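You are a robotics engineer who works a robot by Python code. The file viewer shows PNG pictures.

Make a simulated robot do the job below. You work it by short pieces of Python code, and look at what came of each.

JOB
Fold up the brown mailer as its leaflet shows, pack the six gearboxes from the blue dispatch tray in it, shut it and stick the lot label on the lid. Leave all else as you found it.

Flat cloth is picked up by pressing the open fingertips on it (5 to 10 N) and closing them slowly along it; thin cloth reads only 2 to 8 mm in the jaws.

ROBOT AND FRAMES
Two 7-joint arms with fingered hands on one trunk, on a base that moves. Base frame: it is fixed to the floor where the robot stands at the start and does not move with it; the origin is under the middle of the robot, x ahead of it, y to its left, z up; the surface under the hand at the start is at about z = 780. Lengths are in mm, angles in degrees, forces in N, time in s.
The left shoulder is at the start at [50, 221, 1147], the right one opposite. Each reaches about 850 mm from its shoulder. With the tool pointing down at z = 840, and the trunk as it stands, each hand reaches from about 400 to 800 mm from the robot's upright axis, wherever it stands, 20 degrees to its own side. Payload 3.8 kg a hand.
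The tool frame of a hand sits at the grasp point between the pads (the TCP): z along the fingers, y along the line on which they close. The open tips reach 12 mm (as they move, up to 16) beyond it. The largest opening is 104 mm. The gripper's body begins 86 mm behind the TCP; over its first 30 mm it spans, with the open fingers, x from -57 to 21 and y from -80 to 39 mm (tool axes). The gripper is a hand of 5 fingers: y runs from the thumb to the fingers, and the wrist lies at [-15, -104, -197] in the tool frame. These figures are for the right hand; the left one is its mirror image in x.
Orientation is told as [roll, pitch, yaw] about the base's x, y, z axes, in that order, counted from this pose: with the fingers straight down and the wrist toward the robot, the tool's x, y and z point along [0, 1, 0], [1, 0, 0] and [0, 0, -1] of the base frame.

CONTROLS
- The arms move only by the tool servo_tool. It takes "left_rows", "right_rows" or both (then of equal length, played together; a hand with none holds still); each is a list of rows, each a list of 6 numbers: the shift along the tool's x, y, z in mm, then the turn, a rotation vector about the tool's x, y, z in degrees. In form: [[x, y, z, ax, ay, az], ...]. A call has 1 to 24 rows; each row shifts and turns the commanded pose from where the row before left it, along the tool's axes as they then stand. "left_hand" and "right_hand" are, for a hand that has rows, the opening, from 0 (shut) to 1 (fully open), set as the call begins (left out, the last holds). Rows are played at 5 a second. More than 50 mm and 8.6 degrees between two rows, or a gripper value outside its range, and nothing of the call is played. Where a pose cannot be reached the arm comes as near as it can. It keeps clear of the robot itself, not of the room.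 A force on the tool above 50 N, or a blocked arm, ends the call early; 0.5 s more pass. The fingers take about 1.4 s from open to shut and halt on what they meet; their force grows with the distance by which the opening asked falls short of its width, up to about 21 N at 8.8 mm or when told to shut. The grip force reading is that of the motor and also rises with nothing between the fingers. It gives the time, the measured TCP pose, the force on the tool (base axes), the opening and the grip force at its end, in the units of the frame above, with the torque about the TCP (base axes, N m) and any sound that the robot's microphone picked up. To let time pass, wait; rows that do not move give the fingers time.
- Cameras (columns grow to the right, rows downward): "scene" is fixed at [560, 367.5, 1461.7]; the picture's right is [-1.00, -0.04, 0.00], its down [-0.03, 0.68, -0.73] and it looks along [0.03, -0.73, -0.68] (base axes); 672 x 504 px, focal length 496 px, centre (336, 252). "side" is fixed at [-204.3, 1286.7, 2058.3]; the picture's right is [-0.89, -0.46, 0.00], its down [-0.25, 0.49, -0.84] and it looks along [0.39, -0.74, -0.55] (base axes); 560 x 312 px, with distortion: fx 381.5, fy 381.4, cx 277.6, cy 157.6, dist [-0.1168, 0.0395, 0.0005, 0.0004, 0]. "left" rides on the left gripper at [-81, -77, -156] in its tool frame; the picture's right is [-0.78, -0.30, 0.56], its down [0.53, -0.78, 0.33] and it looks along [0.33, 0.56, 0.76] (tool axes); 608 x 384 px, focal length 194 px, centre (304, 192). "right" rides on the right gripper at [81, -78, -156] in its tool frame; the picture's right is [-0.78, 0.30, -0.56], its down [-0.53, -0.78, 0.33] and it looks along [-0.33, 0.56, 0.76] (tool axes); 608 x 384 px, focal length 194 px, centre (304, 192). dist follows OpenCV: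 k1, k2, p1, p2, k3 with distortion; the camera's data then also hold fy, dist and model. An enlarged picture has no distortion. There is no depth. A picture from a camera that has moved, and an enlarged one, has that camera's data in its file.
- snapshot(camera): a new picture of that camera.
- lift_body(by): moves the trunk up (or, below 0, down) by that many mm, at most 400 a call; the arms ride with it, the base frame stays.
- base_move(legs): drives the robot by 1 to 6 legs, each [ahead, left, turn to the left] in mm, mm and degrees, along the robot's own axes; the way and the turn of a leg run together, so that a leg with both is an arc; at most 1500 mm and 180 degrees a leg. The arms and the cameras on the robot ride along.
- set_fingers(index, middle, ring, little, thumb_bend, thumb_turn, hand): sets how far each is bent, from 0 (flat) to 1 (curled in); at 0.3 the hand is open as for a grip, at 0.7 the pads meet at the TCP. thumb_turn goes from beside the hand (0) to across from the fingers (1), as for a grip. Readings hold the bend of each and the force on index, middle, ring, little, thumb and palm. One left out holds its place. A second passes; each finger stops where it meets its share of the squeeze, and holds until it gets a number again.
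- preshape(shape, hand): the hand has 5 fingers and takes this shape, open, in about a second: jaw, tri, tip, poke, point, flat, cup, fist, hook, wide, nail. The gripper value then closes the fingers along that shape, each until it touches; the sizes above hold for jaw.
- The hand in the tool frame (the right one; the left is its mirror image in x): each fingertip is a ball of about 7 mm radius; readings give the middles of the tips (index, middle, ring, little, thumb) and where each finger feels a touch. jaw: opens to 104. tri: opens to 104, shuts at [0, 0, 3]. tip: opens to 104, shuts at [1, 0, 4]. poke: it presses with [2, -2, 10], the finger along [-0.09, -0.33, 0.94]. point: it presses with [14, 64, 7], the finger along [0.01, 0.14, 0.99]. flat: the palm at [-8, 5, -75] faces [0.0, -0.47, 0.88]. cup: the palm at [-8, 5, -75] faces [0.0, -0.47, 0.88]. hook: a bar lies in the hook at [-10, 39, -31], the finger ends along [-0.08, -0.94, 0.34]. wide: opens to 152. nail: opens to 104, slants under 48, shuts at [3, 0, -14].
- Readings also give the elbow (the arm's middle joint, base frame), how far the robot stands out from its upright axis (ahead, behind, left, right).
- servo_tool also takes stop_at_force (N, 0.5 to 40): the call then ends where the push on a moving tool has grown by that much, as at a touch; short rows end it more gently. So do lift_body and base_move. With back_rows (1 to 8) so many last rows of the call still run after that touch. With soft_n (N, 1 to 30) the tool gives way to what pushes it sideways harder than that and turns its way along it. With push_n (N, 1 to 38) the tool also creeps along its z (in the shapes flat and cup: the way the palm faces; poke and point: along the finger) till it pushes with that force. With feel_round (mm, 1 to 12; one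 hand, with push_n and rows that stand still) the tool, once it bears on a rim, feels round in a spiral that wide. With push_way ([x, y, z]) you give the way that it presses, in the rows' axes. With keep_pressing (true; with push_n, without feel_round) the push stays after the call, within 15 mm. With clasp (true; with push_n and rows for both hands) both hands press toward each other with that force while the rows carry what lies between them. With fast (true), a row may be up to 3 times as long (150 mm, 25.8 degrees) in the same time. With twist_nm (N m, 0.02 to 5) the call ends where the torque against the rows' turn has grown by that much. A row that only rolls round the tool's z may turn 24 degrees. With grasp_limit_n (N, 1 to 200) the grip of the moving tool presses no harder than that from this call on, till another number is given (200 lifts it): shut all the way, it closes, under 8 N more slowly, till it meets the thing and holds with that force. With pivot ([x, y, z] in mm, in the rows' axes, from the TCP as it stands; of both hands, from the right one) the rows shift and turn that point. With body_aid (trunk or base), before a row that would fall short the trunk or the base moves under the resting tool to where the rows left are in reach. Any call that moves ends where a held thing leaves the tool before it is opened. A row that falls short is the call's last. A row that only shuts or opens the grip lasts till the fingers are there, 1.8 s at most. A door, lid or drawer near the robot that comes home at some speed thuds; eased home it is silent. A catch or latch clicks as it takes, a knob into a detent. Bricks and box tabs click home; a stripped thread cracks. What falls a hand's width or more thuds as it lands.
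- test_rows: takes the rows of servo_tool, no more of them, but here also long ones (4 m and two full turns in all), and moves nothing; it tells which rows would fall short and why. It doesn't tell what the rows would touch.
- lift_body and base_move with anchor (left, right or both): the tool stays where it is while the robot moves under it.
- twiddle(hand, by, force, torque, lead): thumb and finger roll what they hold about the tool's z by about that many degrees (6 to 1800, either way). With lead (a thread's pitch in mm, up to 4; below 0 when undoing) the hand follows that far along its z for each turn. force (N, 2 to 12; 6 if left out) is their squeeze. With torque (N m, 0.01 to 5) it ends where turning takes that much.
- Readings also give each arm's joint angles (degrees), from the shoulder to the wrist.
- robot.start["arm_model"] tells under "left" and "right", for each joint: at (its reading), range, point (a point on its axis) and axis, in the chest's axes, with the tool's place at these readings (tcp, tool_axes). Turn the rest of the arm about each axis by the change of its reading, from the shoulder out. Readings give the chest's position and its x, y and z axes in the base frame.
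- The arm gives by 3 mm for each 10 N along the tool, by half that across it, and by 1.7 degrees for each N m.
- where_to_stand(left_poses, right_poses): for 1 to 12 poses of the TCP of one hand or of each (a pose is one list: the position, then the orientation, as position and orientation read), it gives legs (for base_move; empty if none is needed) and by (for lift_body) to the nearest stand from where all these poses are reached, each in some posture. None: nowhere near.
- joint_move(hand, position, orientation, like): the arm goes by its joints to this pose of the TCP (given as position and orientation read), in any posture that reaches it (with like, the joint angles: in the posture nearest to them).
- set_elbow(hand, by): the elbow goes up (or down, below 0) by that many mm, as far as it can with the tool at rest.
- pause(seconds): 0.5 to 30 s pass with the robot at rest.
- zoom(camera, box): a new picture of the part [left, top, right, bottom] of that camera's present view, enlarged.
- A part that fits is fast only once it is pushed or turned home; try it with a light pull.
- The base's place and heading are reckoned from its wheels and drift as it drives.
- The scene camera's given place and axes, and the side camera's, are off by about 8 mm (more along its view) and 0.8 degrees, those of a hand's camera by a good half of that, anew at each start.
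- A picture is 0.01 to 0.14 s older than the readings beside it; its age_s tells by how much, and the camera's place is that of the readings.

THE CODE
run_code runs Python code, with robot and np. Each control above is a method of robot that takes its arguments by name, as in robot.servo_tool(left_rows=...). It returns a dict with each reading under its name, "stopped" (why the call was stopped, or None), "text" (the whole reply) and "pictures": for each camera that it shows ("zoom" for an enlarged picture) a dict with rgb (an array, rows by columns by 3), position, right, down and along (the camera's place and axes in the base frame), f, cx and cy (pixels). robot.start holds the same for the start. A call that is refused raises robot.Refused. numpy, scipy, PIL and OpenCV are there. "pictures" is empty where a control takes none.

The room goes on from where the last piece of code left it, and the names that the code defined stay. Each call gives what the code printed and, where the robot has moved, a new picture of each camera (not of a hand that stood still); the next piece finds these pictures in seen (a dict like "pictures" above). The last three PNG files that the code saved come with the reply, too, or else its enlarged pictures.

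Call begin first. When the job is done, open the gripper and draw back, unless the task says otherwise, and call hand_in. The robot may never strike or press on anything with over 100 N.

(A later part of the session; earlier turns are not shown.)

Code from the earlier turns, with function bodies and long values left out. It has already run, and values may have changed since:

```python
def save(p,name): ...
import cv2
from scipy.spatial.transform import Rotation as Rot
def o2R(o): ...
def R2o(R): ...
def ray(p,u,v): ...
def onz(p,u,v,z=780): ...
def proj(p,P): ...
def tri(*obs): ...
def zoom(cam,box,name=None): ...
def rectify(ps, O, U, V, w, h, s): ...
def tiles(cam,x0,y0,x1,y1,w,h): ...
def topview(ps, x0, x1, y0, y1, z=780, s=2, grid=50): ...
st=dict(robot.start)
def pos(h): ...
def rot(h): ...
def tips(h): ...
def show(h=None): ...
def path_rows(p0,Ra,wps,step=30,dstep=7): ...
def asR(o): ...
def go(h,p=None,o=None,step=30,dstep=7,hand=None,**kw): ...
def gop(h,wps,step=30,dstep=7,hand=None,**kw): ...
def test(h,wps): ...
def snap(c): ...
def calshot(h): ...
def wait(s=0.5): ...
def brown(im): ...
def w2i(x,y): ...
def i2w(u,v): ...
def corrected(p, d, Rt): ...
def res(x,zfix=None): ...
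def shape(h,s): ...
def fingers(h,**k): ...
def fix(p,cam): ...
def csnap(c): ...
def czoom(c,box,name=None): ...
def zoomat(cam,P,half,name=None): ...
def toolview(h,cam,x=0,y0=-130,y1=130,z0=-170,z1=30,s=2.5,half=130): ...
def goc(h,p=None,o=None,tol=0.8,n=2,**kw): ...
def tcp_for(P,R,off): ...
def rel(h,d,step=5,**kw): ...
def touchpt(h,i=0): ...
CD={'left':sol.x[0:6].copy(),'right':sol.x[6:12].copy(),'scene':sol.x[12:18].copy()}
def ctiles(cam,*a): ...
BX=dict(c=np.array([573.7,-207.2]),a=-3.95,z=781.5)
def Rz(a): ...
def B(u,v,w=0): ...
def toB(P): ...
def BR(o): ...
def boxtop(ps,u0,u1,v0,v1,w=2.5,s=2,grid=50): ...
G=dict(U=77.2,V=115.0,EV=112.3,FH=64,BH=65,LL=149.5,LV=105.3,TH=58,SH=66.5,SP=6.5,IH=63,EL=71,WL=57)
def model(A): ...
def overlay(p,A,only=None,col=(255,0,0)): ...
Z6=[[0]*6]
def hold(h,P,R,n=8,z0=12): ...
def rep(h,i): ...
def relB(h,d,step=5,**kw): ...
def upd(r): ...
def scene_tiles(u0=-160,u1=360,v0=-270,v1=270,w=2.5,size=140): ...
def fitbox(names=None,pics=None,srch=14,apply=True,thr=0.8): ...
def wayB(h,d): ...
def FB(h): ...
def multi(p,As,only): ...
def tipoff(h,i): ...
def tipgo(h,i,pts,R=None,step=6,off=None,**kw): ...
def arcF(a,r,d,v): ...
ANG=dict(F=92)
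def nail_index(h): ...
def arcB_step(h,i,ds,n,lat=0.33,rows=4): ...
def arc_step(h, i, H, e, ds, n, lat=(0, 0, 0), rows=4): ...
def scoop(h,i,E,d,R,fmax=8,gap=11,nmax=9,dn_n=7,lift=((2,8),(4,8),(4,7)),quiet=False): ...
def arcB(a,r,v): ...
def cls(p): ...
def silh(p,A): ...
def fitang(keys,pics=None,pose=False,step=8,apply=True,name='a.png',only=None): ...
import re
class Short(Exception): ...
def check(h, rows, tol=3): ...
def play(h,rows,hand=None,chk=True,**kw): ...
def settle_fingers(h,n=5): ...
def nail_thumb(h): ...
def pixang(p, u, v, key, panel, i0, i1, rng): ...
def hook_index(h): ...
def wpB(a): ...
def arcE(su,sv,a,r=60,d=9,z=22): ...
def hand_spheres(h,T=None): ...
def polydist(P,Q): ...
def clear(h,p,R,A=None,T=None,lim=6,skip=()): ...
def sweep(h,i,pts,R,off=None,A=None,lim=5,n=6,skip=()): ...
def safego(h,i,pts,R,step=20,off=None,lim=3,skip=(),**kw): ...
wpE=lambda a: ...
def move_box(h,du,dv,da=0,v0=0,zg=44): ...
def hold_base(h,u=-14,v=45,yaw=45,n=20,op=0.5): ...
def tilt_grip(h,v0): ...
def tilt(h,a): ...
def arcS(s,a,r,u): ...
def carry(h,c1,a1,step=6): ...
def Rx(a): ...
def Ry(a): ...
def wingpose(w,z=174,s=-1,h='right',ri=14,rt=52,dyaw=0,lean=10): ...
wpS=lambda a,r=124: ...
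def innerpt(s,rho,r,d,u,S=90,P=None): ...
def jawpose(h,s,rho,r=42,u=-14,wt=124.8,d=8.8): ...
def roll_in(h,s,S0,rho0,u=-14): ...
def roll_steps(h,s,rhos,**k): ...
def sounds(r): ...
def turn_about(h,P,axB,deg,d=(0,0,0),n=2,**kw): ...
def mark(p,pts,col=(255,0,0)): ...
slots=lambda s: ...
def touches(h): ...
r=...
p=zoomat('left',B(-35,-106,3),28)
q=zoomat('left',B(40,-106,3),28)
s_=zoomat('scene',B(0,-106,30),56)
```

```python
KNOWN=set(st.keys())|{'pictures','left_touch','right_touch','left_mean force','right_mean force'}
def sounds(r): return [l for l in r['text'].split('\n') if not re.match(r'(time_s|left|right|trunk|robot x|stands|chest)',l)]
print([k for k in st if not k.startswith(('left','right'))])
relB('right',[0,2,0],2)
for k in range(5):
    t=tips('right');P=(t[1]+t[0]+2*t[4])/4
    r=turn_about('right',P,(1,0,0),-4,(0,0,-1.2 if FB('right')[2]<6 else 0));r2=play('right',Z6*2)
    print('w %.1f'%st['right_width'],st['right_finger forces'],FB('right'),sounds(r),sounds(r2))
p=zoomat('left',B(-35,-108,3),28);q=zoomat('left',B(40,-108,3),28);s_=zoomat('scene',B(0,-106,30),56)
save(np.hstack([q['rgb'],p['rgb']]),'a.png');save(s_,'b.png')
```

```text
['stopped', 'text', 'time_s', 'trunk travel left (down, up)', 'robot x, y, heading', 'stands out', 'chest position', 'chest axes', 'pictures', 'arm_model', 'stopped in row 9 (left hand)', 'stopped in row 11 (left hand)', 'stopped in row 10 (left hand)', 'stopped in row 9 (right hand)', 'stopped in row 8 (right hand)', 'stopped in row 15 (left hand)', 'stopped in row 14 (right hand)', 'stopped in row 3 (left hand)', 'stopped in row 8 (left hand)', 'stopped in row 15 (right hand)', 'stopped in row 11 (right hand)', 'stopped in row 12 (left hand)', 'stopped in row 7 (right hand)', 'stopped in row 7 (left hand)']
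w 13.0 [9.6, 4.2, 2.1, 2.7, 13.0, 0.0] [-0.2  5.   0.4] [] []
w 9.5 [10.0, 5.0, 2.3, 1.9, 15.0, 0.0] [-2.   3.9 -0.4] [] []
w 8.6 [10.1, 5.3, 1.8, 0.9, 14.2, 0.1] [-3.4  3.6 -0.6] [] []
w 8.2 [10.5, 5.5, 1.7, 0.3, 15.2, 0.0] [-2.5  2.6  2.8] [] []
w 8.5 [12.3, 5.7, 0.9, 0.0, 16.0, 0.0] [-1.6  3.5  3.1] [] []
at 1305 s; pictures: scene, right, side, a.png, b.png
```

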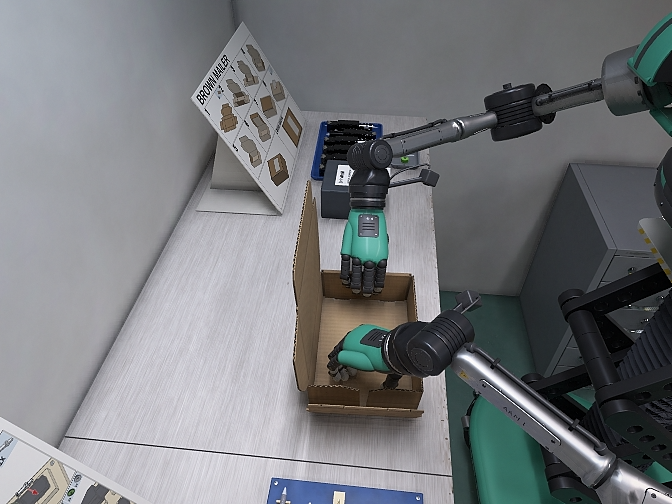

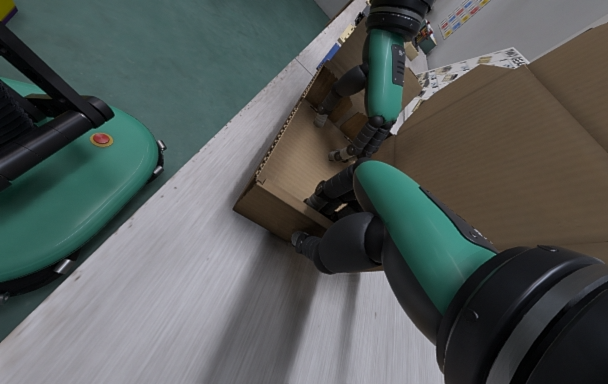

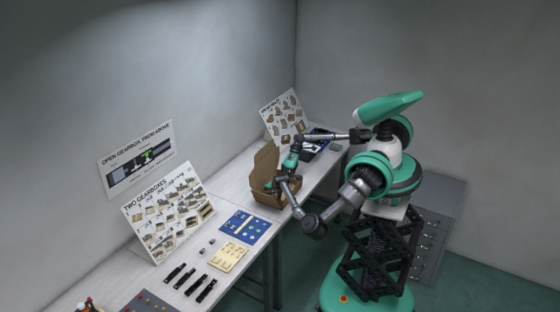

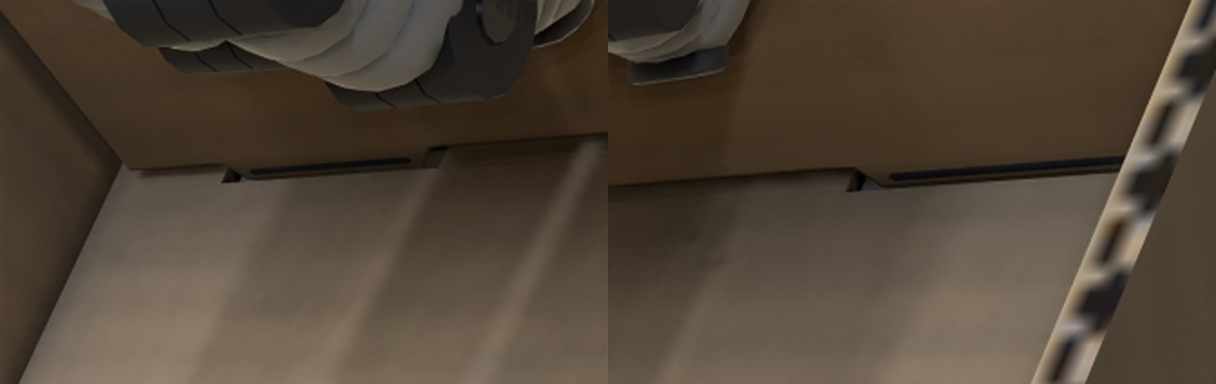

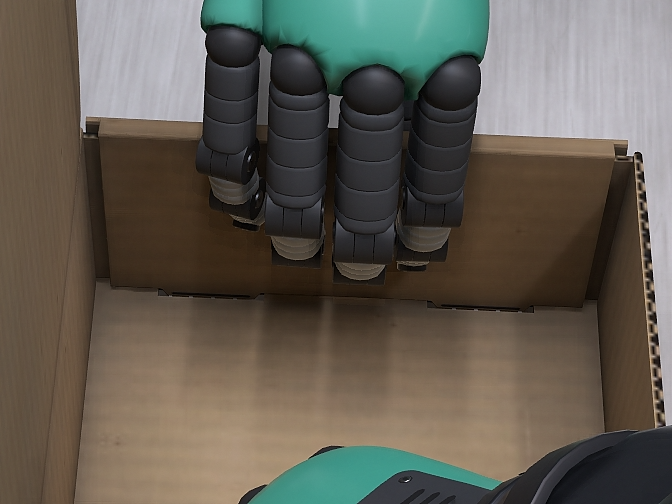

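```python
for k in range(8):
    t=tips('right');P=(t[1]+t[0]+2*t[4])/4
    r=turn_about('right',P,(1,0,0),-2 if k<5 else 0,(0,0,-1.5));r2=play('right',Z6*2)
    print('w %.1f'%st['right_width'],st['right_finger forces'],FB('right'),toB(tips('right')[1]),sounds(r),sounds(r2))
    if FB('right')[2]>22: break
p=zoomat('left',B(-35,-108,3),28);q=zoomat('left',B(40,-108,3),28);s_=zoomat('scene',B(0,-106,30),56)
save(np.hstack([q['rgb'],p['rgb']]),'a.png');save(s_,'b.png')
```

```text
w 8.6 [12.6, 5.7, 0.7, 0.1, 16.6, 0.0] [-2.9  2.   5.7] [  -5.8 -105.1   34.5] [] []
w 8.0 [13.2, 5.5, 0.6, 0.1, 17.6, 0.0] [-3.4  1.8  9.7] [  -6.5 -105.7   34. ] ['heard: click, click'] []
w 9.1 [13.7, 5.8, 0.7, 0.1, 17.4, 0.1] [-2.5  3.   9. ] [  -7.1 -105.9   33.3] [] []
w 9.3 [13.8, 6.1, 0.5, 0.0, 17.8, 0.1] [-2.   2.4 11.7] [  -6.5 -104.5   33.3] [] []
w 9.6 [14.4, 5.6, 1.0, 0.0, 18.7, 0.0] [-1.9  2.4 12.5] [  -4.5 -105.2   33.2] [] []
w 8.6 [14.5, 4.2, 1.3, 0.0, 18.3, 0.1] [-2.6  2.3 16.1] [  -4.1 -104.7   31.9] [] []
w 8.5 [14.2, 5.5, 1.5, 0.0, 20.4, 0.0] [-4.9  1.  17.9] [  -3.9 -105.5   30.5] [] []
w 8.5 [14.1, 5.7, 1.4, 0.0, 21.6, 0.1] [-3.4 -0.1 21.6] [  -3.9 -105.5   30.1] [] []
at 1315 s; pictures: scene, right, side, a.png, b.png
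```

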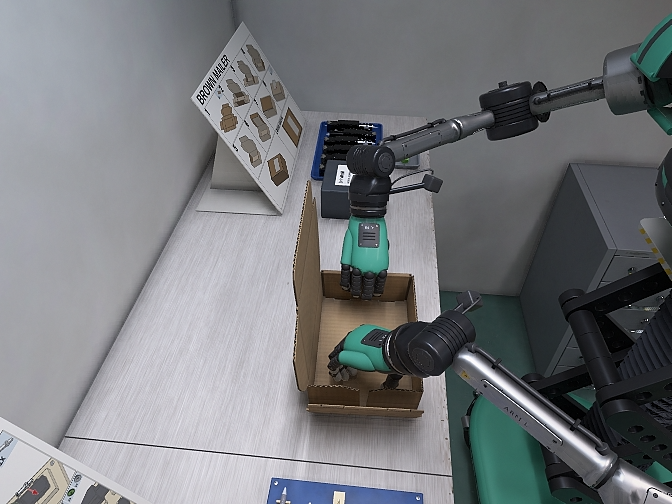

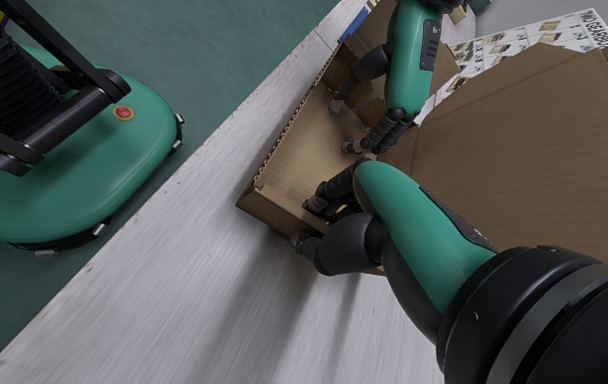

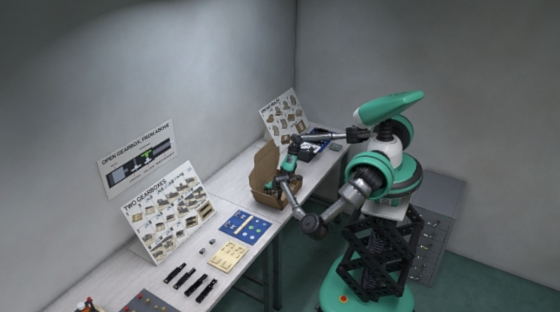

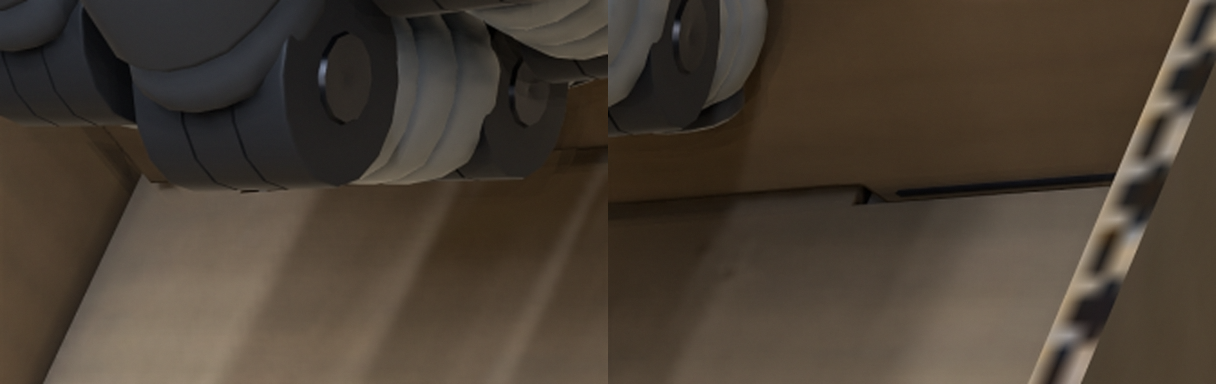

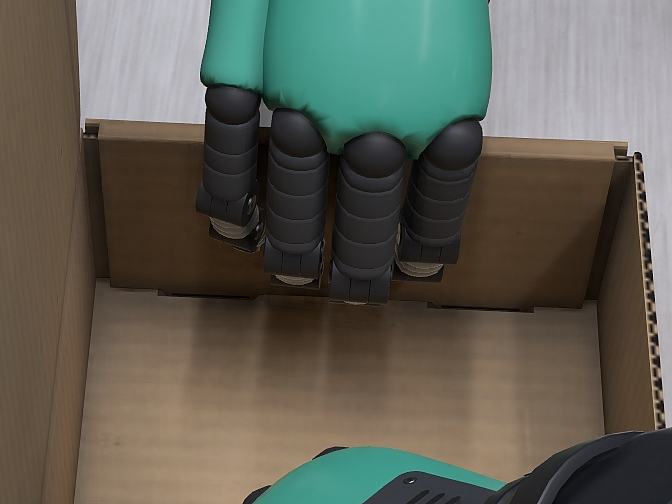

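```python
relB('right',[0,0,3],2);wait(10)
r=play('right',Z6*4,hand=0.35);print(sounds(r),FB('right'))
relB('right',[0,0,80],10);go('right',B(-50,-200,170),BR([0,0,50]))
rel('left',[0,0,120],15);go('left',B(-80,230,200),BR([0,0,-50]))
ANG.update(Sr=90,Pr=90,Ir=90,EFr=90,EBr=90,B=88,F=87,Sl=60,Pl=5,Il=5)
fitang(['B','L','F','Sl','Il'],[zoomat('scene',B(0,0,80),200),csnap('right'),csnap('left')],pose=True,step=2)
zoomat('scene',B(0,-60,30),75,'b.png');
```

```text
[] [-0.7  0.3  0. ]
  go left err 4.2 None
fitang {'B': 91.5, 'L': -4.6, 'F': 83.5, 'Sl': 55.3, 'Il': -2.5} [ 527.5 -116.5] -7.58 cost 5899
at 1335 s; pictures: scene, right, left, side, a.png, b.png
```

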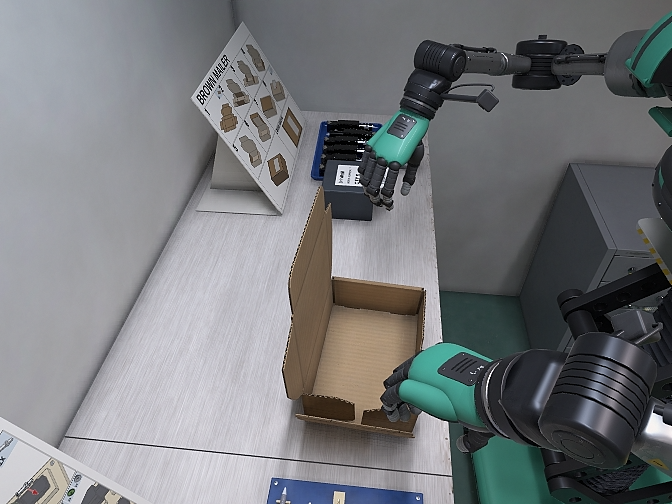

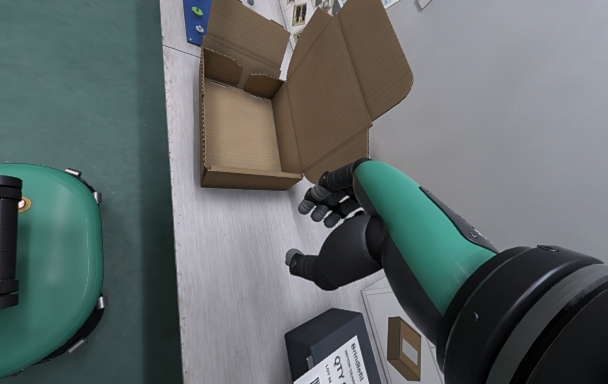

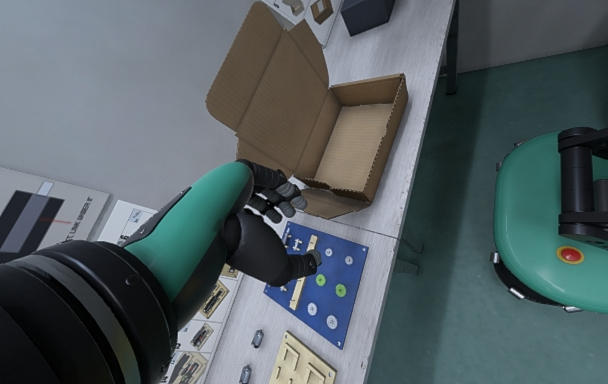

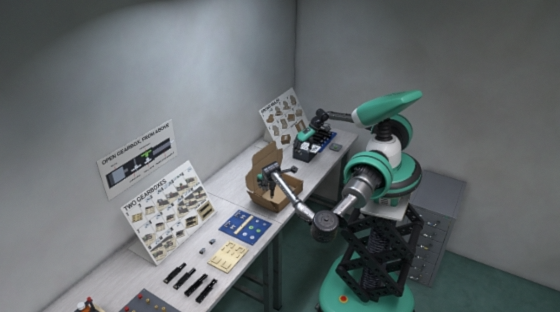

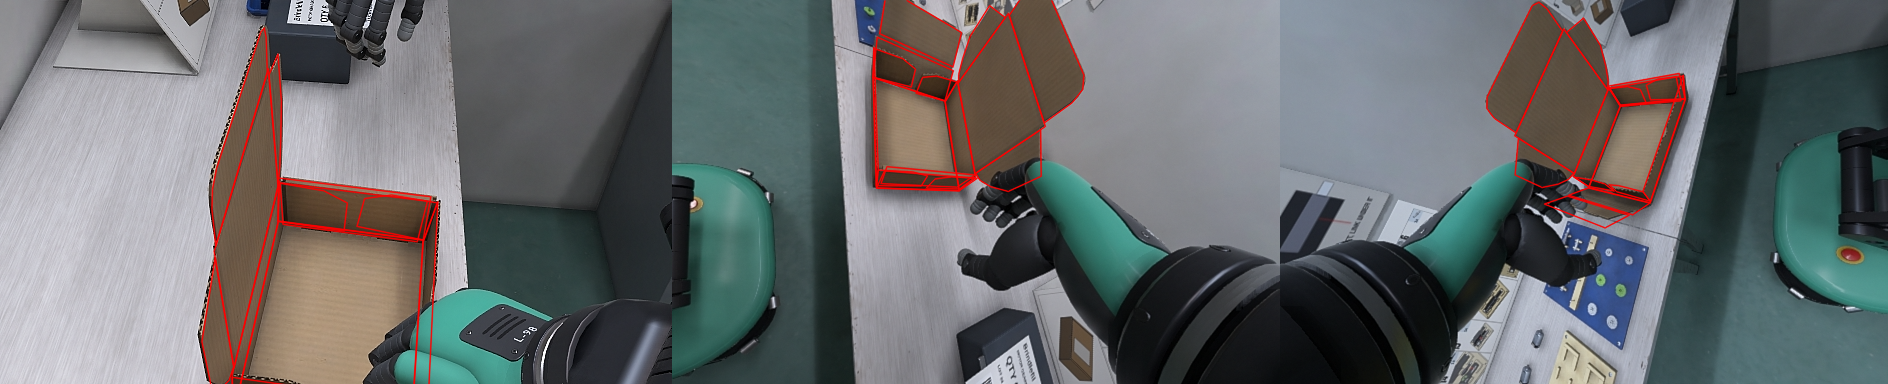

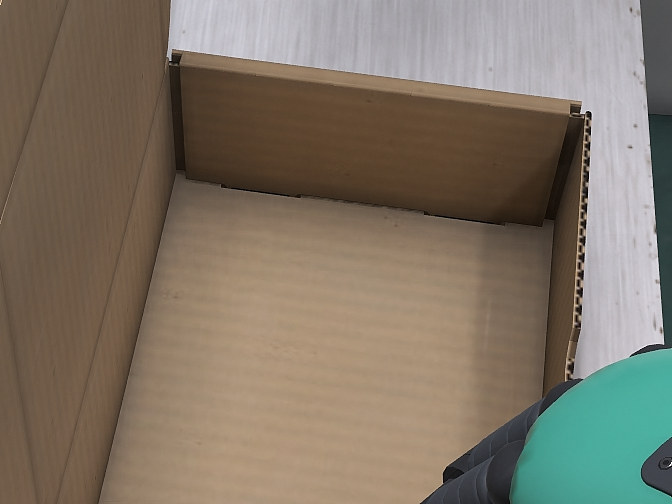

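```python
import inspect
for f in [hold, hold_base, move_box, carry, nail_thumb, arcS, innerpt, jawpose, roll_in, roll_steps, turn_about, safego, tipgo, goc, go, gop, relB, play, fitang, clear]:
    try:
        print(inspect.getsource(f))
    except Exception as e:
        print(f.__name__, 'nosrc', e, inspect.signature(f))
print(BX, ANG, G)
p=csnap('scene'); save(p['rgb'] if isinstance(p,dict) else p,'s.png') if False else None
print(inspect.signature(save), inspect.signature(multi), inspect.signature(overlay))
```

```text
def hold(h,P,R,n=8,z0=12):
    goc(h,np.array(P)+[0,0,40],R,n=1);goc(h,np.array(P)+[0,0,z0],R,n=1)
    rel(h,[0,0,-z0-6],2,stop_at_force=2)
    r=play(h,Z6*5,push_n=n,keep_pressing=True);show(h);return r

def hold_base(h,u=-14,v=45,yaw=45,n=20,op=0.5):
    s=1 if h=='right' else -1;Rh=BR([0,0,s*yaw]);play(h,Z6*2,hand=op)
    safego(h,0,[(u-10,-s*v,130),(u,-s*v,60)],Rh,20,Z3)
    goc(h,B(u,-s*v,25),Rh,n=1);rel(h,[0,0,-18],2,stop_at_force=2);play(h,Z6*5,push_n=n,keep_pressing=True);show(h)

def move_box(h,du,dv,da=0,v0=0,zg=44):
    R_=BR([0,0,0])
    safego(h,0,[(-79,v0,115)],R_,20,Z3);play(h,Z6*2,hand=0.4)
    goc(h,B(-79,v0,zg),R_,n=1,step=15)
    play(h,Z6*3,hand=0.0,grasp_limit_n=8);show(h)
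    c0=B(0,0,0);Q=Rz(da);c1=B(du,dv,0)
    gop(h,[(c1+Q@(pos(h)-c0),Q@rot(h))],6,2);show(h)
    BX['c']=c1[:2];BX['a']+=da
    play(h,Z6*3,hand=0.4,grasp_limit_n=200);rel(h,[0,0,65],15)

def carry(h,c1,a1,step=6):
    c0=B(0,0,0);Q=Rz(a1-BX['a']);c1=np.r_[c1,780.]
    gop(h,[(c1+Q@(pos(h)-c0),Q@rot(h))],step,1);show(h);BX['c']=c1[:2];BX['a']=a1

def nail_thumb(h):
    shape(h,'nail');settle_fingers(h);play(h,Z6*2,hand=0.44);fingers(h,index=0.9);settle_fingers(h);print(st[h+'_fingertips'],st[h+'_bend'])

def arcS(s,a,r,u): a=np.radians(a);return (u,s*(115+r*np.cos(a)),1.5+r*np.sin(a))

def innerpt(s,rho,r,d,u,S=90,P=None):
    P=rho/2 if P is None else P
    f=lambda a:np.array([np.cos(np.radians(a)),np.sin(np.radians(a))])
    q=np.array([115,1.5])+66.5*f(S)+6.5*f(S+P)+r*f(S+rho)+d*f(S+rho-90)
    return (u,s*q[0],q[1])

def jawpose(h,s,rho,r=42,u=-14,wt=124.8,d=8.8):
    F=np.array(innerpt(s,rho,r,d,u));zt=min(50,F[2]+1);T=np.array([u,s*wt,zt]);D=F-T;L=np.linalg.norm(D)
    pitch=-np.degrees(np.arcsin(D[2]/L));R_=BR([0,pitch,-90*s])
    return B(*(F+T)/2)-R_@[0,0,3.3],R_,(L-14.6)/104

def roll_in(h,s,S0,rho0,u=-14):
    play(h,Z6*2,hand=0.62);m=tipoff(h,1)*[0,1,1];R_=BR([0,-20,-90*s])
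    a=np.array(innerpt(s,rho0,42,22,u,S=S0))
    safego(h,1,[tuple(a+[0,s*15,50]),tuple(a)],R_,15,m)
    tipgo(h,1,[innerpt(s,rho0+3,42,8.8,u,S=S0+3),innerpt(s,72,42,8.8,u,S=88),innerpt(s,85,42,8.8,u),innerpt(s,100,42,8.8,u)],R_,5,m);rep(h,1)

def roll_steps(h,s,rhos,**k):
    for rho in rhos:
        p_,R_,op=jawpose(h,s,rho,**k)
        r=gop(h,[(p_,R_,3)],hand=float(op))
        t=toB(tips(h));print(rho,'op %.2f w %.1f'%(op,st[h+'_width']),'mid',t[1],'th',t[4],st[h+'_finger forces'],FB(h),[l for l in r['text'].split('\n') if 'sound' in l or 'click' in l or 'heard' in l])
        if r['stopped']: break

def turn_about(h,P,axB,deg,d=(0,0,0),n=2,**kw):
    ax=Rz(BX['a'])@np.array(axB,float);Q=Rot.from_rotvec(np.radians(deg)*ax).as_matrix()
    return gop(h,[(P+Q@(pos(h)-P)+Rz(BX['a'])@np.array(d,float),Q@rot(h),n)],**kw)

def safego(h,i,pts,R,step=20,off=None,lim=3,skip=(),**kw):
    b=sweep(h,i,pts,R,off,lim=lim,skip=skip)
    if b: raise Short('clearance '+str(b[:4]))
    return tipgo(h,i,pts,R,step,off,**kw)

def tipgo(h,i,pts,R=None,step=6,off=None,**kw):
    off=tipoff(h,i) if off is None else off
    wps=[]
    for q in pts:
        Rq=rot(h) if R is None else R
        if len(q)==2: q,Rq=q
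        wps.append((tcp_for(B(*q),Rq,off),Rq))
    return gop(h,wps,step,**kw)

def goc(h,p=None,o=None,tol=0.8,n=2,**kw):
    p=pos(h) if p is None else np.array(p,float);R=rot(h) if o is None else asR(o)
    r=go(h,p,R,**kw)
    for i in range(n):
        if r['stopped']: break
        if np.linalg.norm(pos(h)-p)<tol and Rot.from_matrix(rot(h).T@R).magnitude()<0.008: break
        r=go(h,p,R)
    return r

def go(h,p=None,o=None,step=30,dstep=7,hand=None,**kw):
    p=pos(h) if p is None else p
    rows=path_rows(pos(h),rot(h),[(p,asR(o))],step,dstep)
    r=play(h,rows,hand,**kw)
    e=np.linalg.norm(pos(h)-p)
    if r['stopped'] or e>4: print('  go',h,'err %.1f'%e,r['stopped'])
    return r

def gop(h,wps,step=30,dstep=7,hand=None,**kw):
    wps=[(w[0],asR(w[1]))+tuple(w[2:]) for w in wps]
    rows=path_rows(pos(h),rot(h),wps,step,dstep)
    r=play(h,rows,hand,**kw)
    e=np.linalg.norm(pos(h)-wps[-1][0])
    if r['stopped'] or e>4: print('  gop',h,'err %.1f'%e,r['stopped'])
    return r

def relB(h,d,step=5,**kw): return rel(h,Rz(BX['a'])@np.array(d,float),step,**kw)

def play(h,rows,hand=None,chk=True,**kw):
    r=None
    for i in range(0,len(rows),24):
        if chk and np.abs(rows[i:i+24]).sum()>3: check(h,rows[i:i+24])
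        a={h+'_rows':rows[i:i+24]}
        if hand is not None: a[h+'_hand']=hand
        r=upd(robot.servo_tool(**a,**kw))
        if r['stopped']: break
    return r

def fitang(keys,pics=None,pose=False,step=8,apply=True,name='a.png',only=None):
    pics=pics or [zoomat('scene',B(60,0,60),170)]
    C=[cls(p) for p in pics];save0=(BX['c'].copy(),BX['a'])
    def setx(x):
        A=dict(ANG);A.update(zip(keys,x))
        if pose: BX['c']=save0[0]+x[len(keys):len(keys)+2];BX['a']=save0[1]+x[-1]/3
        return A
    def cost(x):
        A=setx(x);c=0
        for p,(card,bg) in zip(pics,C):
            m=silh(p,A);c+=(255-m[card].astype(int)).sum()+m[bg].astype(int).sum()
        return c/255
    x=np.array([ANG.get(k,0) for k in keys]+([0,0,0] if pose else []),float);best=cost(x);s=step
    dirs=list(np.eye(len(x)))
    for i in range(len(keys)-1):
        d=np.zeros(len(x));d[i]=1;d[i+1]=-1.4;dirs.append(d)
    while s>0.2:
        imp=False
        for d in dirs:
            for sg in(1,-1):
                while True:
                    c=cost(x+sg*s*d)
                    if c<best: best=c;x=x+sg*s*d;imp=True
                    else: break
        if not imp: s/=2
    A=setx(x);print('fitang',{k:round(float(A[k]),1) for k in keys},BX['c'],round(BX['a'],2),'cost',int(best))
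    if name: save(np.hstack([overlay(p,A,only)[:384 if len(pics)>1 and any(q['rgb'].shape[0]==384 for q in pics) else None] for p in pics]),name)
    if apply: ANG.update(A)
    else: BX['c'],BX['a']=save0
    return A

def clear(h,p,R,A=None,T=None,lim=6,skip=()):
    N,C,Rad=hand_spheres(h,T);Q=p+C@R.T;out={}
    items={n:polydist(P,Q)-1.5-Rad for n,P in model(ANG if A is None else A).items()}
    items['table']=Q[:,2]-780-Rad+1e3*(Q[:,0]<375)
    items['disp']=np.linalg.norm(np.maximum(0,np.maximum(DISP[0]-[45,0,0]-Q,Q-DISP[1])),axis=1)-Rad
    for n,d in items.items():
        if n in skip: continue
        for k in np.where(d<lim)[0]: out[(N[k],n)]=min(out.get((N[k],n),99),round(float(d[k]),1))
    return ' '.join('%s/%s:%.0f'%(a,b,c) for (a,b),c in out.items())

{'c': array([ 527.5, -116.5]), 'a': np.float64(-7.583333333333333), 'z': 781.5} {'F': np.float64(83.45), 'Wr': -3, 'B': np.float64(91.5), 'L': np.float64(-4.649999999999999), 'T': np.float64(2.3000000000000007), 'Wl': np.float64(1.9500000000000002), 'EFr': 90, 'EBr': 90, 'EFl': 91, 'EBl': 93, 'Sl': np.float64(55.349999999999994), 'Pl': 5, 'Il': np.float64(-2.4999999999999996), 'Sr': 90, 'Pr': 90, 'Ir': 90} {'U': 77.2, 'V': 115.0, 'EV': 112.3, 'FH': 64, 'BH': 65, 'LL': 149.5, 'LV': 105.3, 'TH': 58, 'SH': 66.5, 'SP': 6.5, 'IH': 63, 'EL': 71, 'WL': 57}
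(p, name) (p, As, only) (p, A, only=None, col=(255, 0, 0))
at 1335 s; pictures: none, as the robot has not moved
```

```python
p=csnap('scene');save(p,'s.png')
z=zoomat('scene',B(20,0,60),260);save(overlay(z,ANG),'z.png')
save(csnap('side'),'side.png')
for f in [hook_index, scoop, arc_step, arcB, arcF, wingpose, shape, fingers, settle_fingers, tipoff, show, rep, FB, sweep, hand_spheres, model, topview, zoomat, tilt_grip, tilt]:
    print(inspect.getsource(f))
```

```text
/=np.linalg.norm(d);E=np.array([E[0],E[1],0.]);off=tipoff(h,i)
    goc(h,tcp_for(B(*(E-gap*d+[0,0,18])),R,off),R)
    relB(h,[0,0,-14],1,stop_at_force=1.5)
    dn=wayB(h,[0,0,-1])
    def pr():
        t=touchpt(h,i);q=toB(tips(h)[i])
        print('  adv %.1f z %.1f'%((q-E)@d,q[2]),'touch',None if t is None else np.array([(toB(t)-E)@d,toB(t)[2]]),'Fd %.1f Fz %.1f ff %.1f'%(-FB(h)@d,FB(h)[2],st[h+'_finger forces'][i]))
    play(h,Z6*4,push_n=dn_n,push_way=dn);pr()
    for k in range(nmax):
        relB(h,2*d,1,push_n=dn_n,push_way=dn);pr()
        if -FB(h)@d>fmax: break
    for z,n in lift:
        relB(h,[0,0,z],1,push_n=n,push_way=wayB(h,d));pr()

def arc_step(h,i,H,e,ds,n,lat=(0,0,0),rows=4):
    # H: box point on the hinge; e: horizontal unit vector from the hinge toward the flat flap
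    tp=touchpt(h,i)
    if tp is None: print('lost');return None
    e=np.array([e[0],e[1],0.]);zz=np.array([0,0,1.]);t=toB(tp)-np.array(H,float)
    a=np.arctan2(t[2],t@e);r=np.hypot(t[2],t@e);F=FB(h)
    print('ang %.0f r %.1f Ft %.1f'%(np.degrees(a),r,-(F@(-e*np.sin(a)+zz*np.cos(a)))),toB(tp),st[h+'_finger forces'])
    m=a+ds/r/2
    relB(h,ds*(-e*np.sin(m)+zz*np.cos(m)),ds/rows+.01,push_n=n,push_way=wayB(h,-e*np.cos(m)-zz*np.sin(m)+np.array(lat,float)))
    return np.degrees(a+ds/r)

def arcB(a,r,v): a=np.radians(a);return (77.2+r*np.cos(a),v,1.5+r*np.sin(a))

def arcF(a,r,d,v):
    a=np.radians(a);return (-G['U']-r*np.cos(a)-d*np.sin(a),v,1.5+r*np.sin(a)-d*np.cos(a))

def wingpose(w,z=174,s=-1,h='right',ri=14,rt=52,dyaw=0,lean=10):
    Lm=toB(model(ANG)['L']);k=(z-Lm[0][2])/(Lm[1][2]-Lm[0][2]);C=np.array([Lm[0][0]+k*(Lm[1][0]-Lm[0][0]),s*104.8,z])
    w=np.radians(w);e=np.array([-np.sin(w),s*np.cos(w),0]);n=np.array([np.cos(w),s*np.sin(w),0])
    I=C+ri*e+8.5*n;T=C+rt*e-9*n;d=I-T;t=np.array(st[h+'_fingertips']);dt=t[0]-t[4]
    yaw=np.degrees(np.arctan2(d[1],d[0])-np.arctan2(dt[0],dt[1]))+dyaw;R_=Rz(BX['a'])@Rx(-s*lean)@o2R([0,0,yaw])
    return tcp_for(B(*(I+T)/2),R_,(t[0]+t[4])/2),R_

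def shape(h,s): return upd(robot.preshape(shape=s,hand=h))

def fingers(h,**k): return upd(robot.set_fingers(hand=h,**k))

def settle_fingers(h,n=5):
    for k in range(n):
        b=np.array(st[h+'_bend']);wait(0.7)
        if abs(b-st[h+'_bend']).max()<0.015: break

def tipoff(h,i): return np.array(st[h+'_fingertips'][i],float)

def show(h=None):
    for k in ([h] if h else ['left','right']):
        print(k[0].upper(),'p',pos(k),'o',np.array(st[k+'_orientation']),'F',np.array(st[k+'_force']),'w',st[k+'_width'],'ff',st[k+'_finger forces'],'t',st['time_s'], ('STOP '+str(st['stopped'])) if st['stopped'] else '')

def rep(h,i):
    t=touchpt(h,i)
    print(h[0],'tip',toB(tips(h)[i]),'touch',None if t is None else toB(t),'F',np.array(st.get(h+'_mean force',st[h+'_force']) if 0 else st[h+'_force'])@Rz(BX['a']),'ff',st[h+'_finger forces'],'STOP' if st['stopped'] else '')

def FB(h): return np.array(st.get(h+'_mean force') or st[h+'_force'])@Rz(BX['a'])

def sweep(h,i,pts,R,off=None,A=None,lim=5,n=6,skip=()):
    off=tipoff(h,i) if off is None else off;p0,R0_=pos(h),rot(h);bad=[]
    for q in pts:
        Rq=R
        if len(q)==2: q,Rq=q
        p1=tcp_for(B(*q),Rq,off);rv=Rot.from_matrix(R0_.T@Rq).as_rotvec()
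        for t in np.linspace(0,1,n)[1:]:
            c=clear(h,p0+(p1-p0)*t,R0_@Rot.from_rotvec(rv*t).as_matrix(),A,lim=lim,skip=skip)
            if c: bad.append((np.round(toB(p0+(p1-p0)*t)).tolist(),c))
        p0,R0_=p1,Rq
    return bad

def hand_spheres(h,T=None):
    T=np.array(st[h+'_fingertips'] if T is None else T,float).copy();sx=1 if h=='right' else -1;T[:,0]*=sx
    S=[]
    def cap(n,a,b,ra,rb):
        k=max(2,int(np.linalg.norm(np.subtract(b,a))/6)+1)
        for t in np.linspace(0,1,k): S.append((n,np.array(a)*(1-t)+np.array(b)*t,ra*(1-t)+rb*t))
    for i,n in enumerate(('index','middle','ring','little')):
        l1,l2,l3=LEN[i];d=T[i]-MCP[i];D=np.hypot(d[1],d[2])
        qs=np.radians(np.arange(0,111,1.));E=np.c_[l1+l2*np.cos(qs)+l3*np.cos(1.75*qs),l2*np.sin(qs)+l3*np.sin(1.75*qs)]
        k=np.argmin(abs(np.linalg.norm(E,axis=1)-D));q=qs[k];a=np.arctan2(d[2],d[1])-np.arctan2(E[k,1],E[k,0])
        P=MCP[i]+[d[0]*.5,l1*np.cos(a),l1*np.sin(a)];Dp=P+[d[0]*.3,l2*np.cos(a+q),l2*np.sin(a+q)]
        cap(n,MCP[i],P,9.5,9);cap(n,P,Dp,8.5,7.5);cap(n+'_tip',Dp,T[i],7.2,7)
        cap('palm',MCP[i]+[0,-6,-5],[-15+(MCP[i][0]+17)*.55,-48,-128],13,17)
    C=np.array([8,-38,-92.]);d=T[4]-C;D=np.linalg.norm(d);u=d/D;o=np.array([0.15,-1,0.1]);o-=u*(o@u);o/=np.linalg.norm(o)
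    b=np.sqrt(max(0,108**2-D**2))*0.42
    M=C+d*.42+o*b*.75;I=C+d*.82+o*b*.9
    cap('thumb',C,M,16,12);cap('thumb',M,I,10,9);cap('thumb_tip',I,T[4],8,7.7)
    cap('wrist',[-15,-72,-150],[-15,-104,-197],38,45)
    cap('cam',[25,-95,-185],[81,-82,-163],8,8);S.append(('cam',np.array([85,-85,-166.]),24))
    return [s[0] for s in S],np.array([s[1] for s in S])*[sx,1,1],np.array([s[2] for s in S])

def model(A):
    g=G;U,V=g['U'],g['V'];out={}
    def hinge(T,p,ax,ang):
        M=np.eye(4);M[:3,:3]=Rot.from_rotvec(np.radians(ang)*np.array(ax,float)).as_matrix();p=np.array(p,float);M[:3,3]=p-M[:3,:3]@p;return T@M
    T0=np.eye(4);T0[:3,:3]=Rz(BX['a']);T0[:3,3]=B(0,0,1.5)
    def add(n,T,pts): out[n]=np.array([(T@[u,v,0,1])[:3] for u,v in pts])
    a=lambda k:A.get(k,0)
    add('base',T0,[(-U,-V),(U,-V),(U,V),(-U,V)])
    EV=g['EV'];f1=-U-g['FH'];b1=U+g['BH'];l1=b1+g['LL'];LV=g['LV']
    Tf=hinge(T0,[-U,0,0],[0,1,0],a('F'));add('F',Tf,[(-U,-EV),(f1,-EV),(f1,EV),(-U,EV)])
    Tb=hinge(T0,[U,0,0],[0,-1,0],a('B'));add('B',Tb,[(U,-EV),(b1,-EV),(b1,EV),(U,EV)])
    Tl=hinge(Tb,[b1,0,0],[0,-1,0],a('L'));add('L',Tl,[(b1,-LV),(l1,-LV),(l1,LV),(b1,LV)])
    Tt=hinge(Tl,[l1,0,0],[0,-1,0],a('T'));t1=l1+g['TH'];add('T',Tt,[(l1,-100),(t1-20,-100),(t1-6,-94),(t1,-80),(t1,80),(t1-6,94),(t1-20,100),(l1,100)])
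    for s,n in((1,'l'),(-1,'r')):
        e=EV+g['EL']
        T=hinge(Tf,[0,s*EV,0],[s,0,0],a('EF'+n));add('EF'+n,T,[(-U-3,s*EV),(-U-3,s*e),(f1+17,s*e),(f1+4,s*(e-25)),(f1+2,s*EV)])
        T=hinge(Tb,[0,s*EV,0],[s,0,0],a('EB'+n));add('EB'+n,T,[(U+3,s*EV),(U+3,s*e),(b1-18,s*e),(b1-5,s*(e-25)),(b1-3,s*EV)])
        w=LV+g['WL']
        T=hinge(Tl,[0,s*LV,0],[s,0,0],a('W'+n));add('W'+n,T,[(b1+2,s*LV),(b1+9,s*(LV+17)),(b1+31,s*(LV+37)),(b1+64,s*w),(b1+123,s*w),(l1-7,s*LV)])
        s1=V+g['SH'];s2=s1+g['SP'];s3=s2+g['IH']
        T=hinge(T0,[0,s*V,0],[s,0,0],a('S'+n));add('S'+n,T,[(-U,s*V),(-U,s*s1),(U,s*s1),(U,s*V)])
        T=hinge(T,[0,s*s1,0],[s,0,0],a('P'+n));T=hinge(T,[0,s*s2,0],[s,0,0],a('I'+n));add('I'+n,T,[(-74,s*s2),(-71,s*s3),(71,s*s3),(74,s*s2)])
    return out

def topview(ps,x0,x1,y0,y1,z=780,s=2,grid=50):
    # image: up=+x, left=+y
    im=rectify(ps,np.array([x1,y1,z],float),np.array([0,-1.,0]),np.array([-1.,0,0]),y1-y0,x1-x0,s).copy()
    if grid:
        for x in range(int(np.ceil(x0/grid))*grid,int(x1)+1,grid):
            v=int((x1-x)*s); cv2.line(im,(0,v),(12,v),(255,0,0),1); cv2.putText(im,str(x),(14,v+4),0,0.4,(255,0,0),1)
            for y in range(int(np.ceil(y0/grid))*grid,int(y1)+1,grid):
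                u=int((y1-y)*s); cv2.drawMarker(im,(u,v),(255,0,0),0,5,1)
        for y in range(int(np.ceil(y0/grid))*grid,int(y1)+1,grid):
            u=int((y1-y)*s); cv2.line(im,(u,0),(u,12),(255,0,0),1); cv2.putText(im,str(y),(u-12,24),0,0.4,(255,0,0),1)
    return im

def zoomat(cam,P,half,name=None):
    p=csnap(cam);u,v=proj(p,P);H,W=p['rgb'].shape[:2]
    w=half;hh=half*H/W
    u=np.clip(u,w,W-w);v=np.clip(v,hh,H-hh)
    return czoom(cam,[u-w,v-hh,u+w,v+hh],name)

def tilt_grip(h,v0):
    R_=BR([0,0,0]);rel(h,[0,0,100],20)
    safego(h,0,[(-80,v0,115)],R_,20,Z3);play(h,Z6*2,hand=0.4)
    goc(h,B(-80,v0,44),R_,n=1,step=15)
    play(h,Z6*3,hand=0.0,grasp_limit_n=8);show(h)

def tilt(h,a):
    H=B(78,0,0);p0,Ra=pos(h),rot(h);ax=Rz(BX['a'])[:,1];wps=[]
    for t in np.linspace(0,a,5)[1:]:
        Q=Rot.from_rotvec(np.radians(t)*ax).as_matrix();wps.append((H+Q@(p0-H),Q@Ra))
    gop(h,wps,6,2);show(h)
at 1335 s; pictures: s.png, z.png, side.png
```

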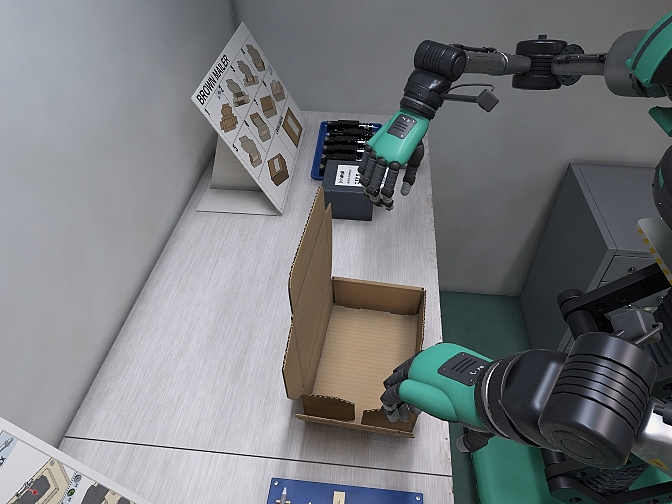

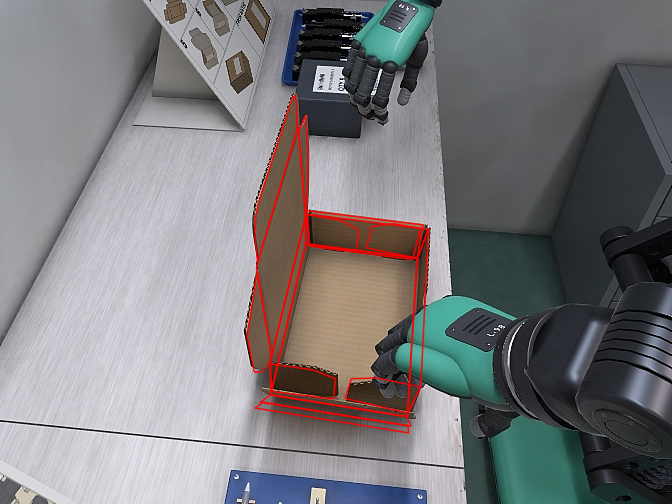

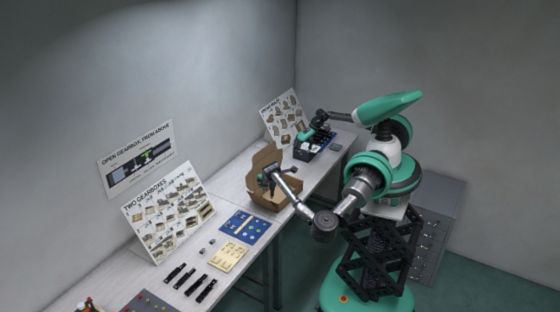

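```python
pl=csnap('left');pr=csnap('right')
save(np.vstack([cv2.resize(overlay(pl,ANG),None,fx=1.6,fy=1.6),cv2.resize(overlay(pr,ANG),None,fx=1.6,fy=1.6)]),'a.png')
save(np.vstack([cv2.resize(pl['rgb'],None,fx=1.6,fy=1.6),cv2.resize(pr['rgb'],None,fx=1.6,fy=1.6)]),'b.png')
z=zoomat('scene',B(0,115,60),110);save(z,'c.png');show()
```

```text
L p [455.4  92.2 980.2] o [ -0.2   0.3 -50.6] F [0.5 0.5 0. ] w 44.7 ff [0.0, 0.0, 0.0, 0.0, 0.1, 0.0] t 1335.4 
R p [ 480.  -334.6  951.2] o [-0.2  0.2 50.1] F [-0.3 -0.6  0.1] w 37.5 ff [0.0, 0.1, 0.0, 0.1, 0.0, 0.0] t 1335.4
at 1335 s; pictures: a.png, b.png, c.png
```

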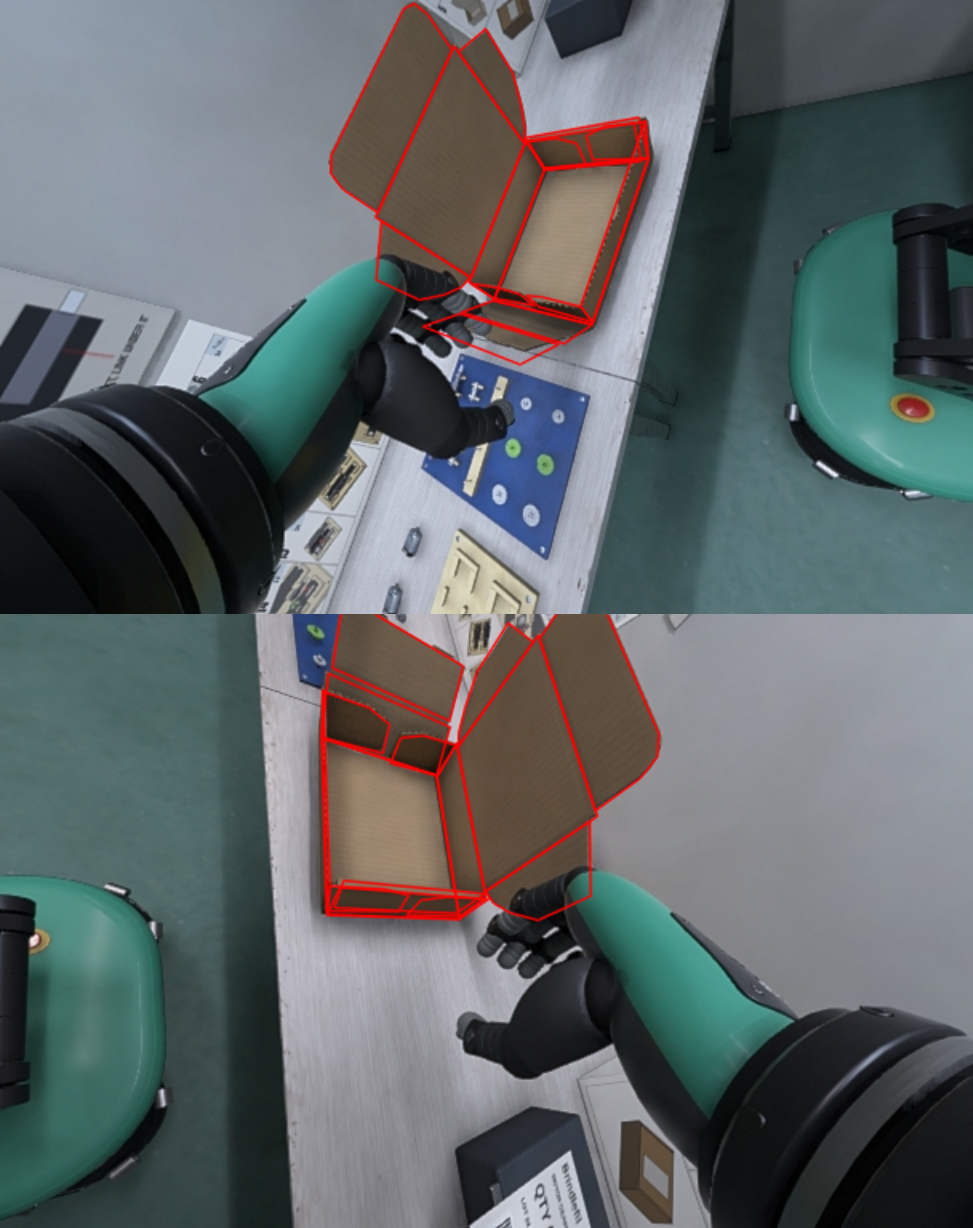

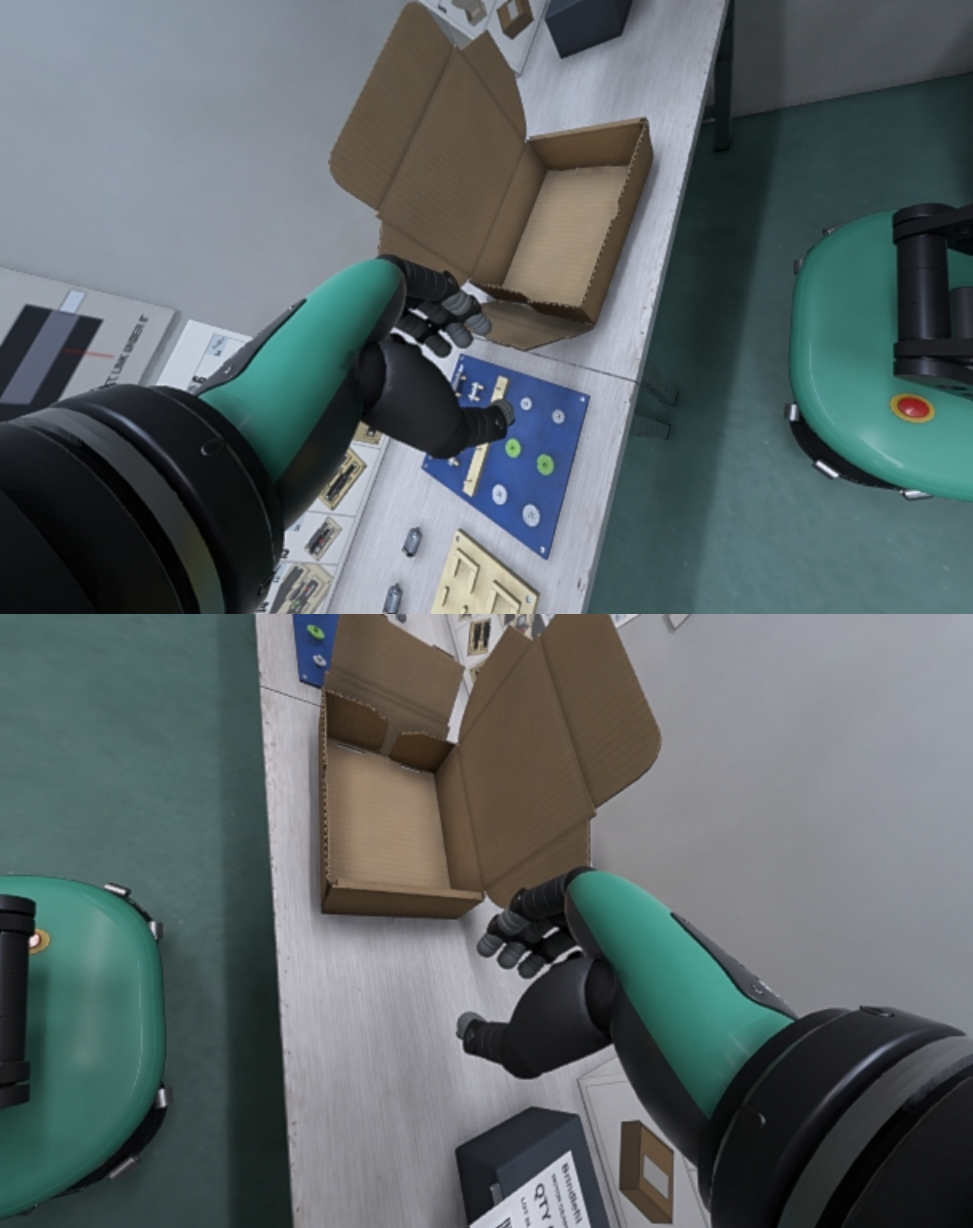

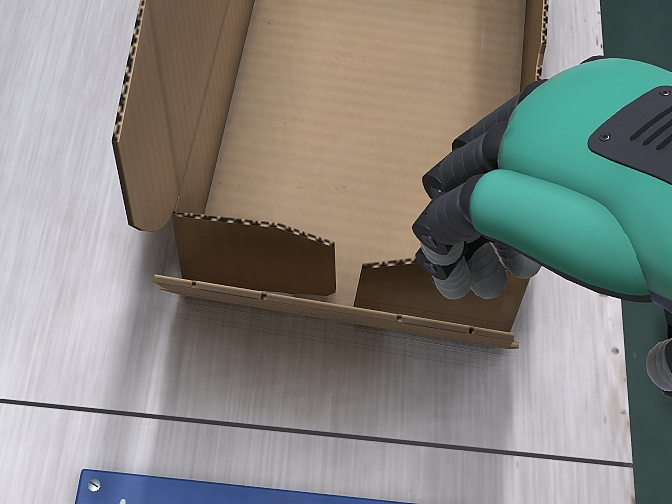

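```python
ANG.update(Sl=61,Pl=3,Il=-3)
print(CD)
for rho in(104,132,158):
    p_,R_,op=jawpose('left',1,rho);print(rho,p_,R2o(R_),op,p_+R_@[15,-104,-197])
print(st.keys())
```

```text
{'left': array([-4.6, -1.6, -2.7, -0.1,  0.8,  0.2]), 'right': array([2.7, 4.8, 0.1, 0. , 0.1, 0.7]), 'scene': array([  1.6, -17.2,  -5.2,   0. ,   0.3,  -0.4])}
104 [526.4 -18.5 843.3] [  0.  -19.4 -97.6] 0.4489502115307275 [562.9 141.7 994.5]
132 [526.6 -17.2 832.8] [  0.    1.  -97.6] 0.3677546787103774 [ 554.7   80.5 1031.6]
158 [527.4 -10.9 817.4] [  0.    1.4 -97.6] 0.2450552571033726 [ 555.4   85.3 1016.9]
dict_keys(['stopped', 'text', 'time_s', 'left_position', 'left_orientation', 'left_force', 'left_torque', 'left_width', 'left_gripper_force', 'left_shape', 'left_bend', 'left_finger forces', 'left_fingertips', 'left_joint angles', 'left_elbow', 'right_position', 'right_orientation', 'right_force', 'right_torque', 'right_width', 'right_gripper_force', 'right_shape', 'right_bend', 'right_finger forces', 'right_fingertips', 'right_joint angles', 'right_elbow', 'trunk travel left (down, up)', 'robot x, y, heading', 'stands out', 'chest position', 'chest axes', 'pictures', 'arm_model', "left joints allow a turn about the tool's z of", "right joints allow a turn about the tool's z of", 'right hand out of reach, approached as far as the arm can', 'stopped in row 9 (left hand)', 'left hand out of reach, approached as far as the arm can', 'stopped in row 11 (left hand)', 'stopped in row 10 (left hand)', 'stopped in row 9 (right hand)', 'right_still pressing with', 'stopped in row 8 (right hand)', 'stopped in row 15 (left hand)', 'left_still pressing with', 'stopped in row 14 (right hand)', 'stopped in row 3 (left hand)', 'stopped in row 8 (left hand)', 'stopped in row 15 (right hand)', 'stopped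 in row 11 (right hand)', 'stopped in row 12 (left hand)', 'stopped in row 7 (right hand)', 'stopped in row 7 (left hand)', 'heard'])
at 1335 s; pictures: none, as the robot has not moved
```

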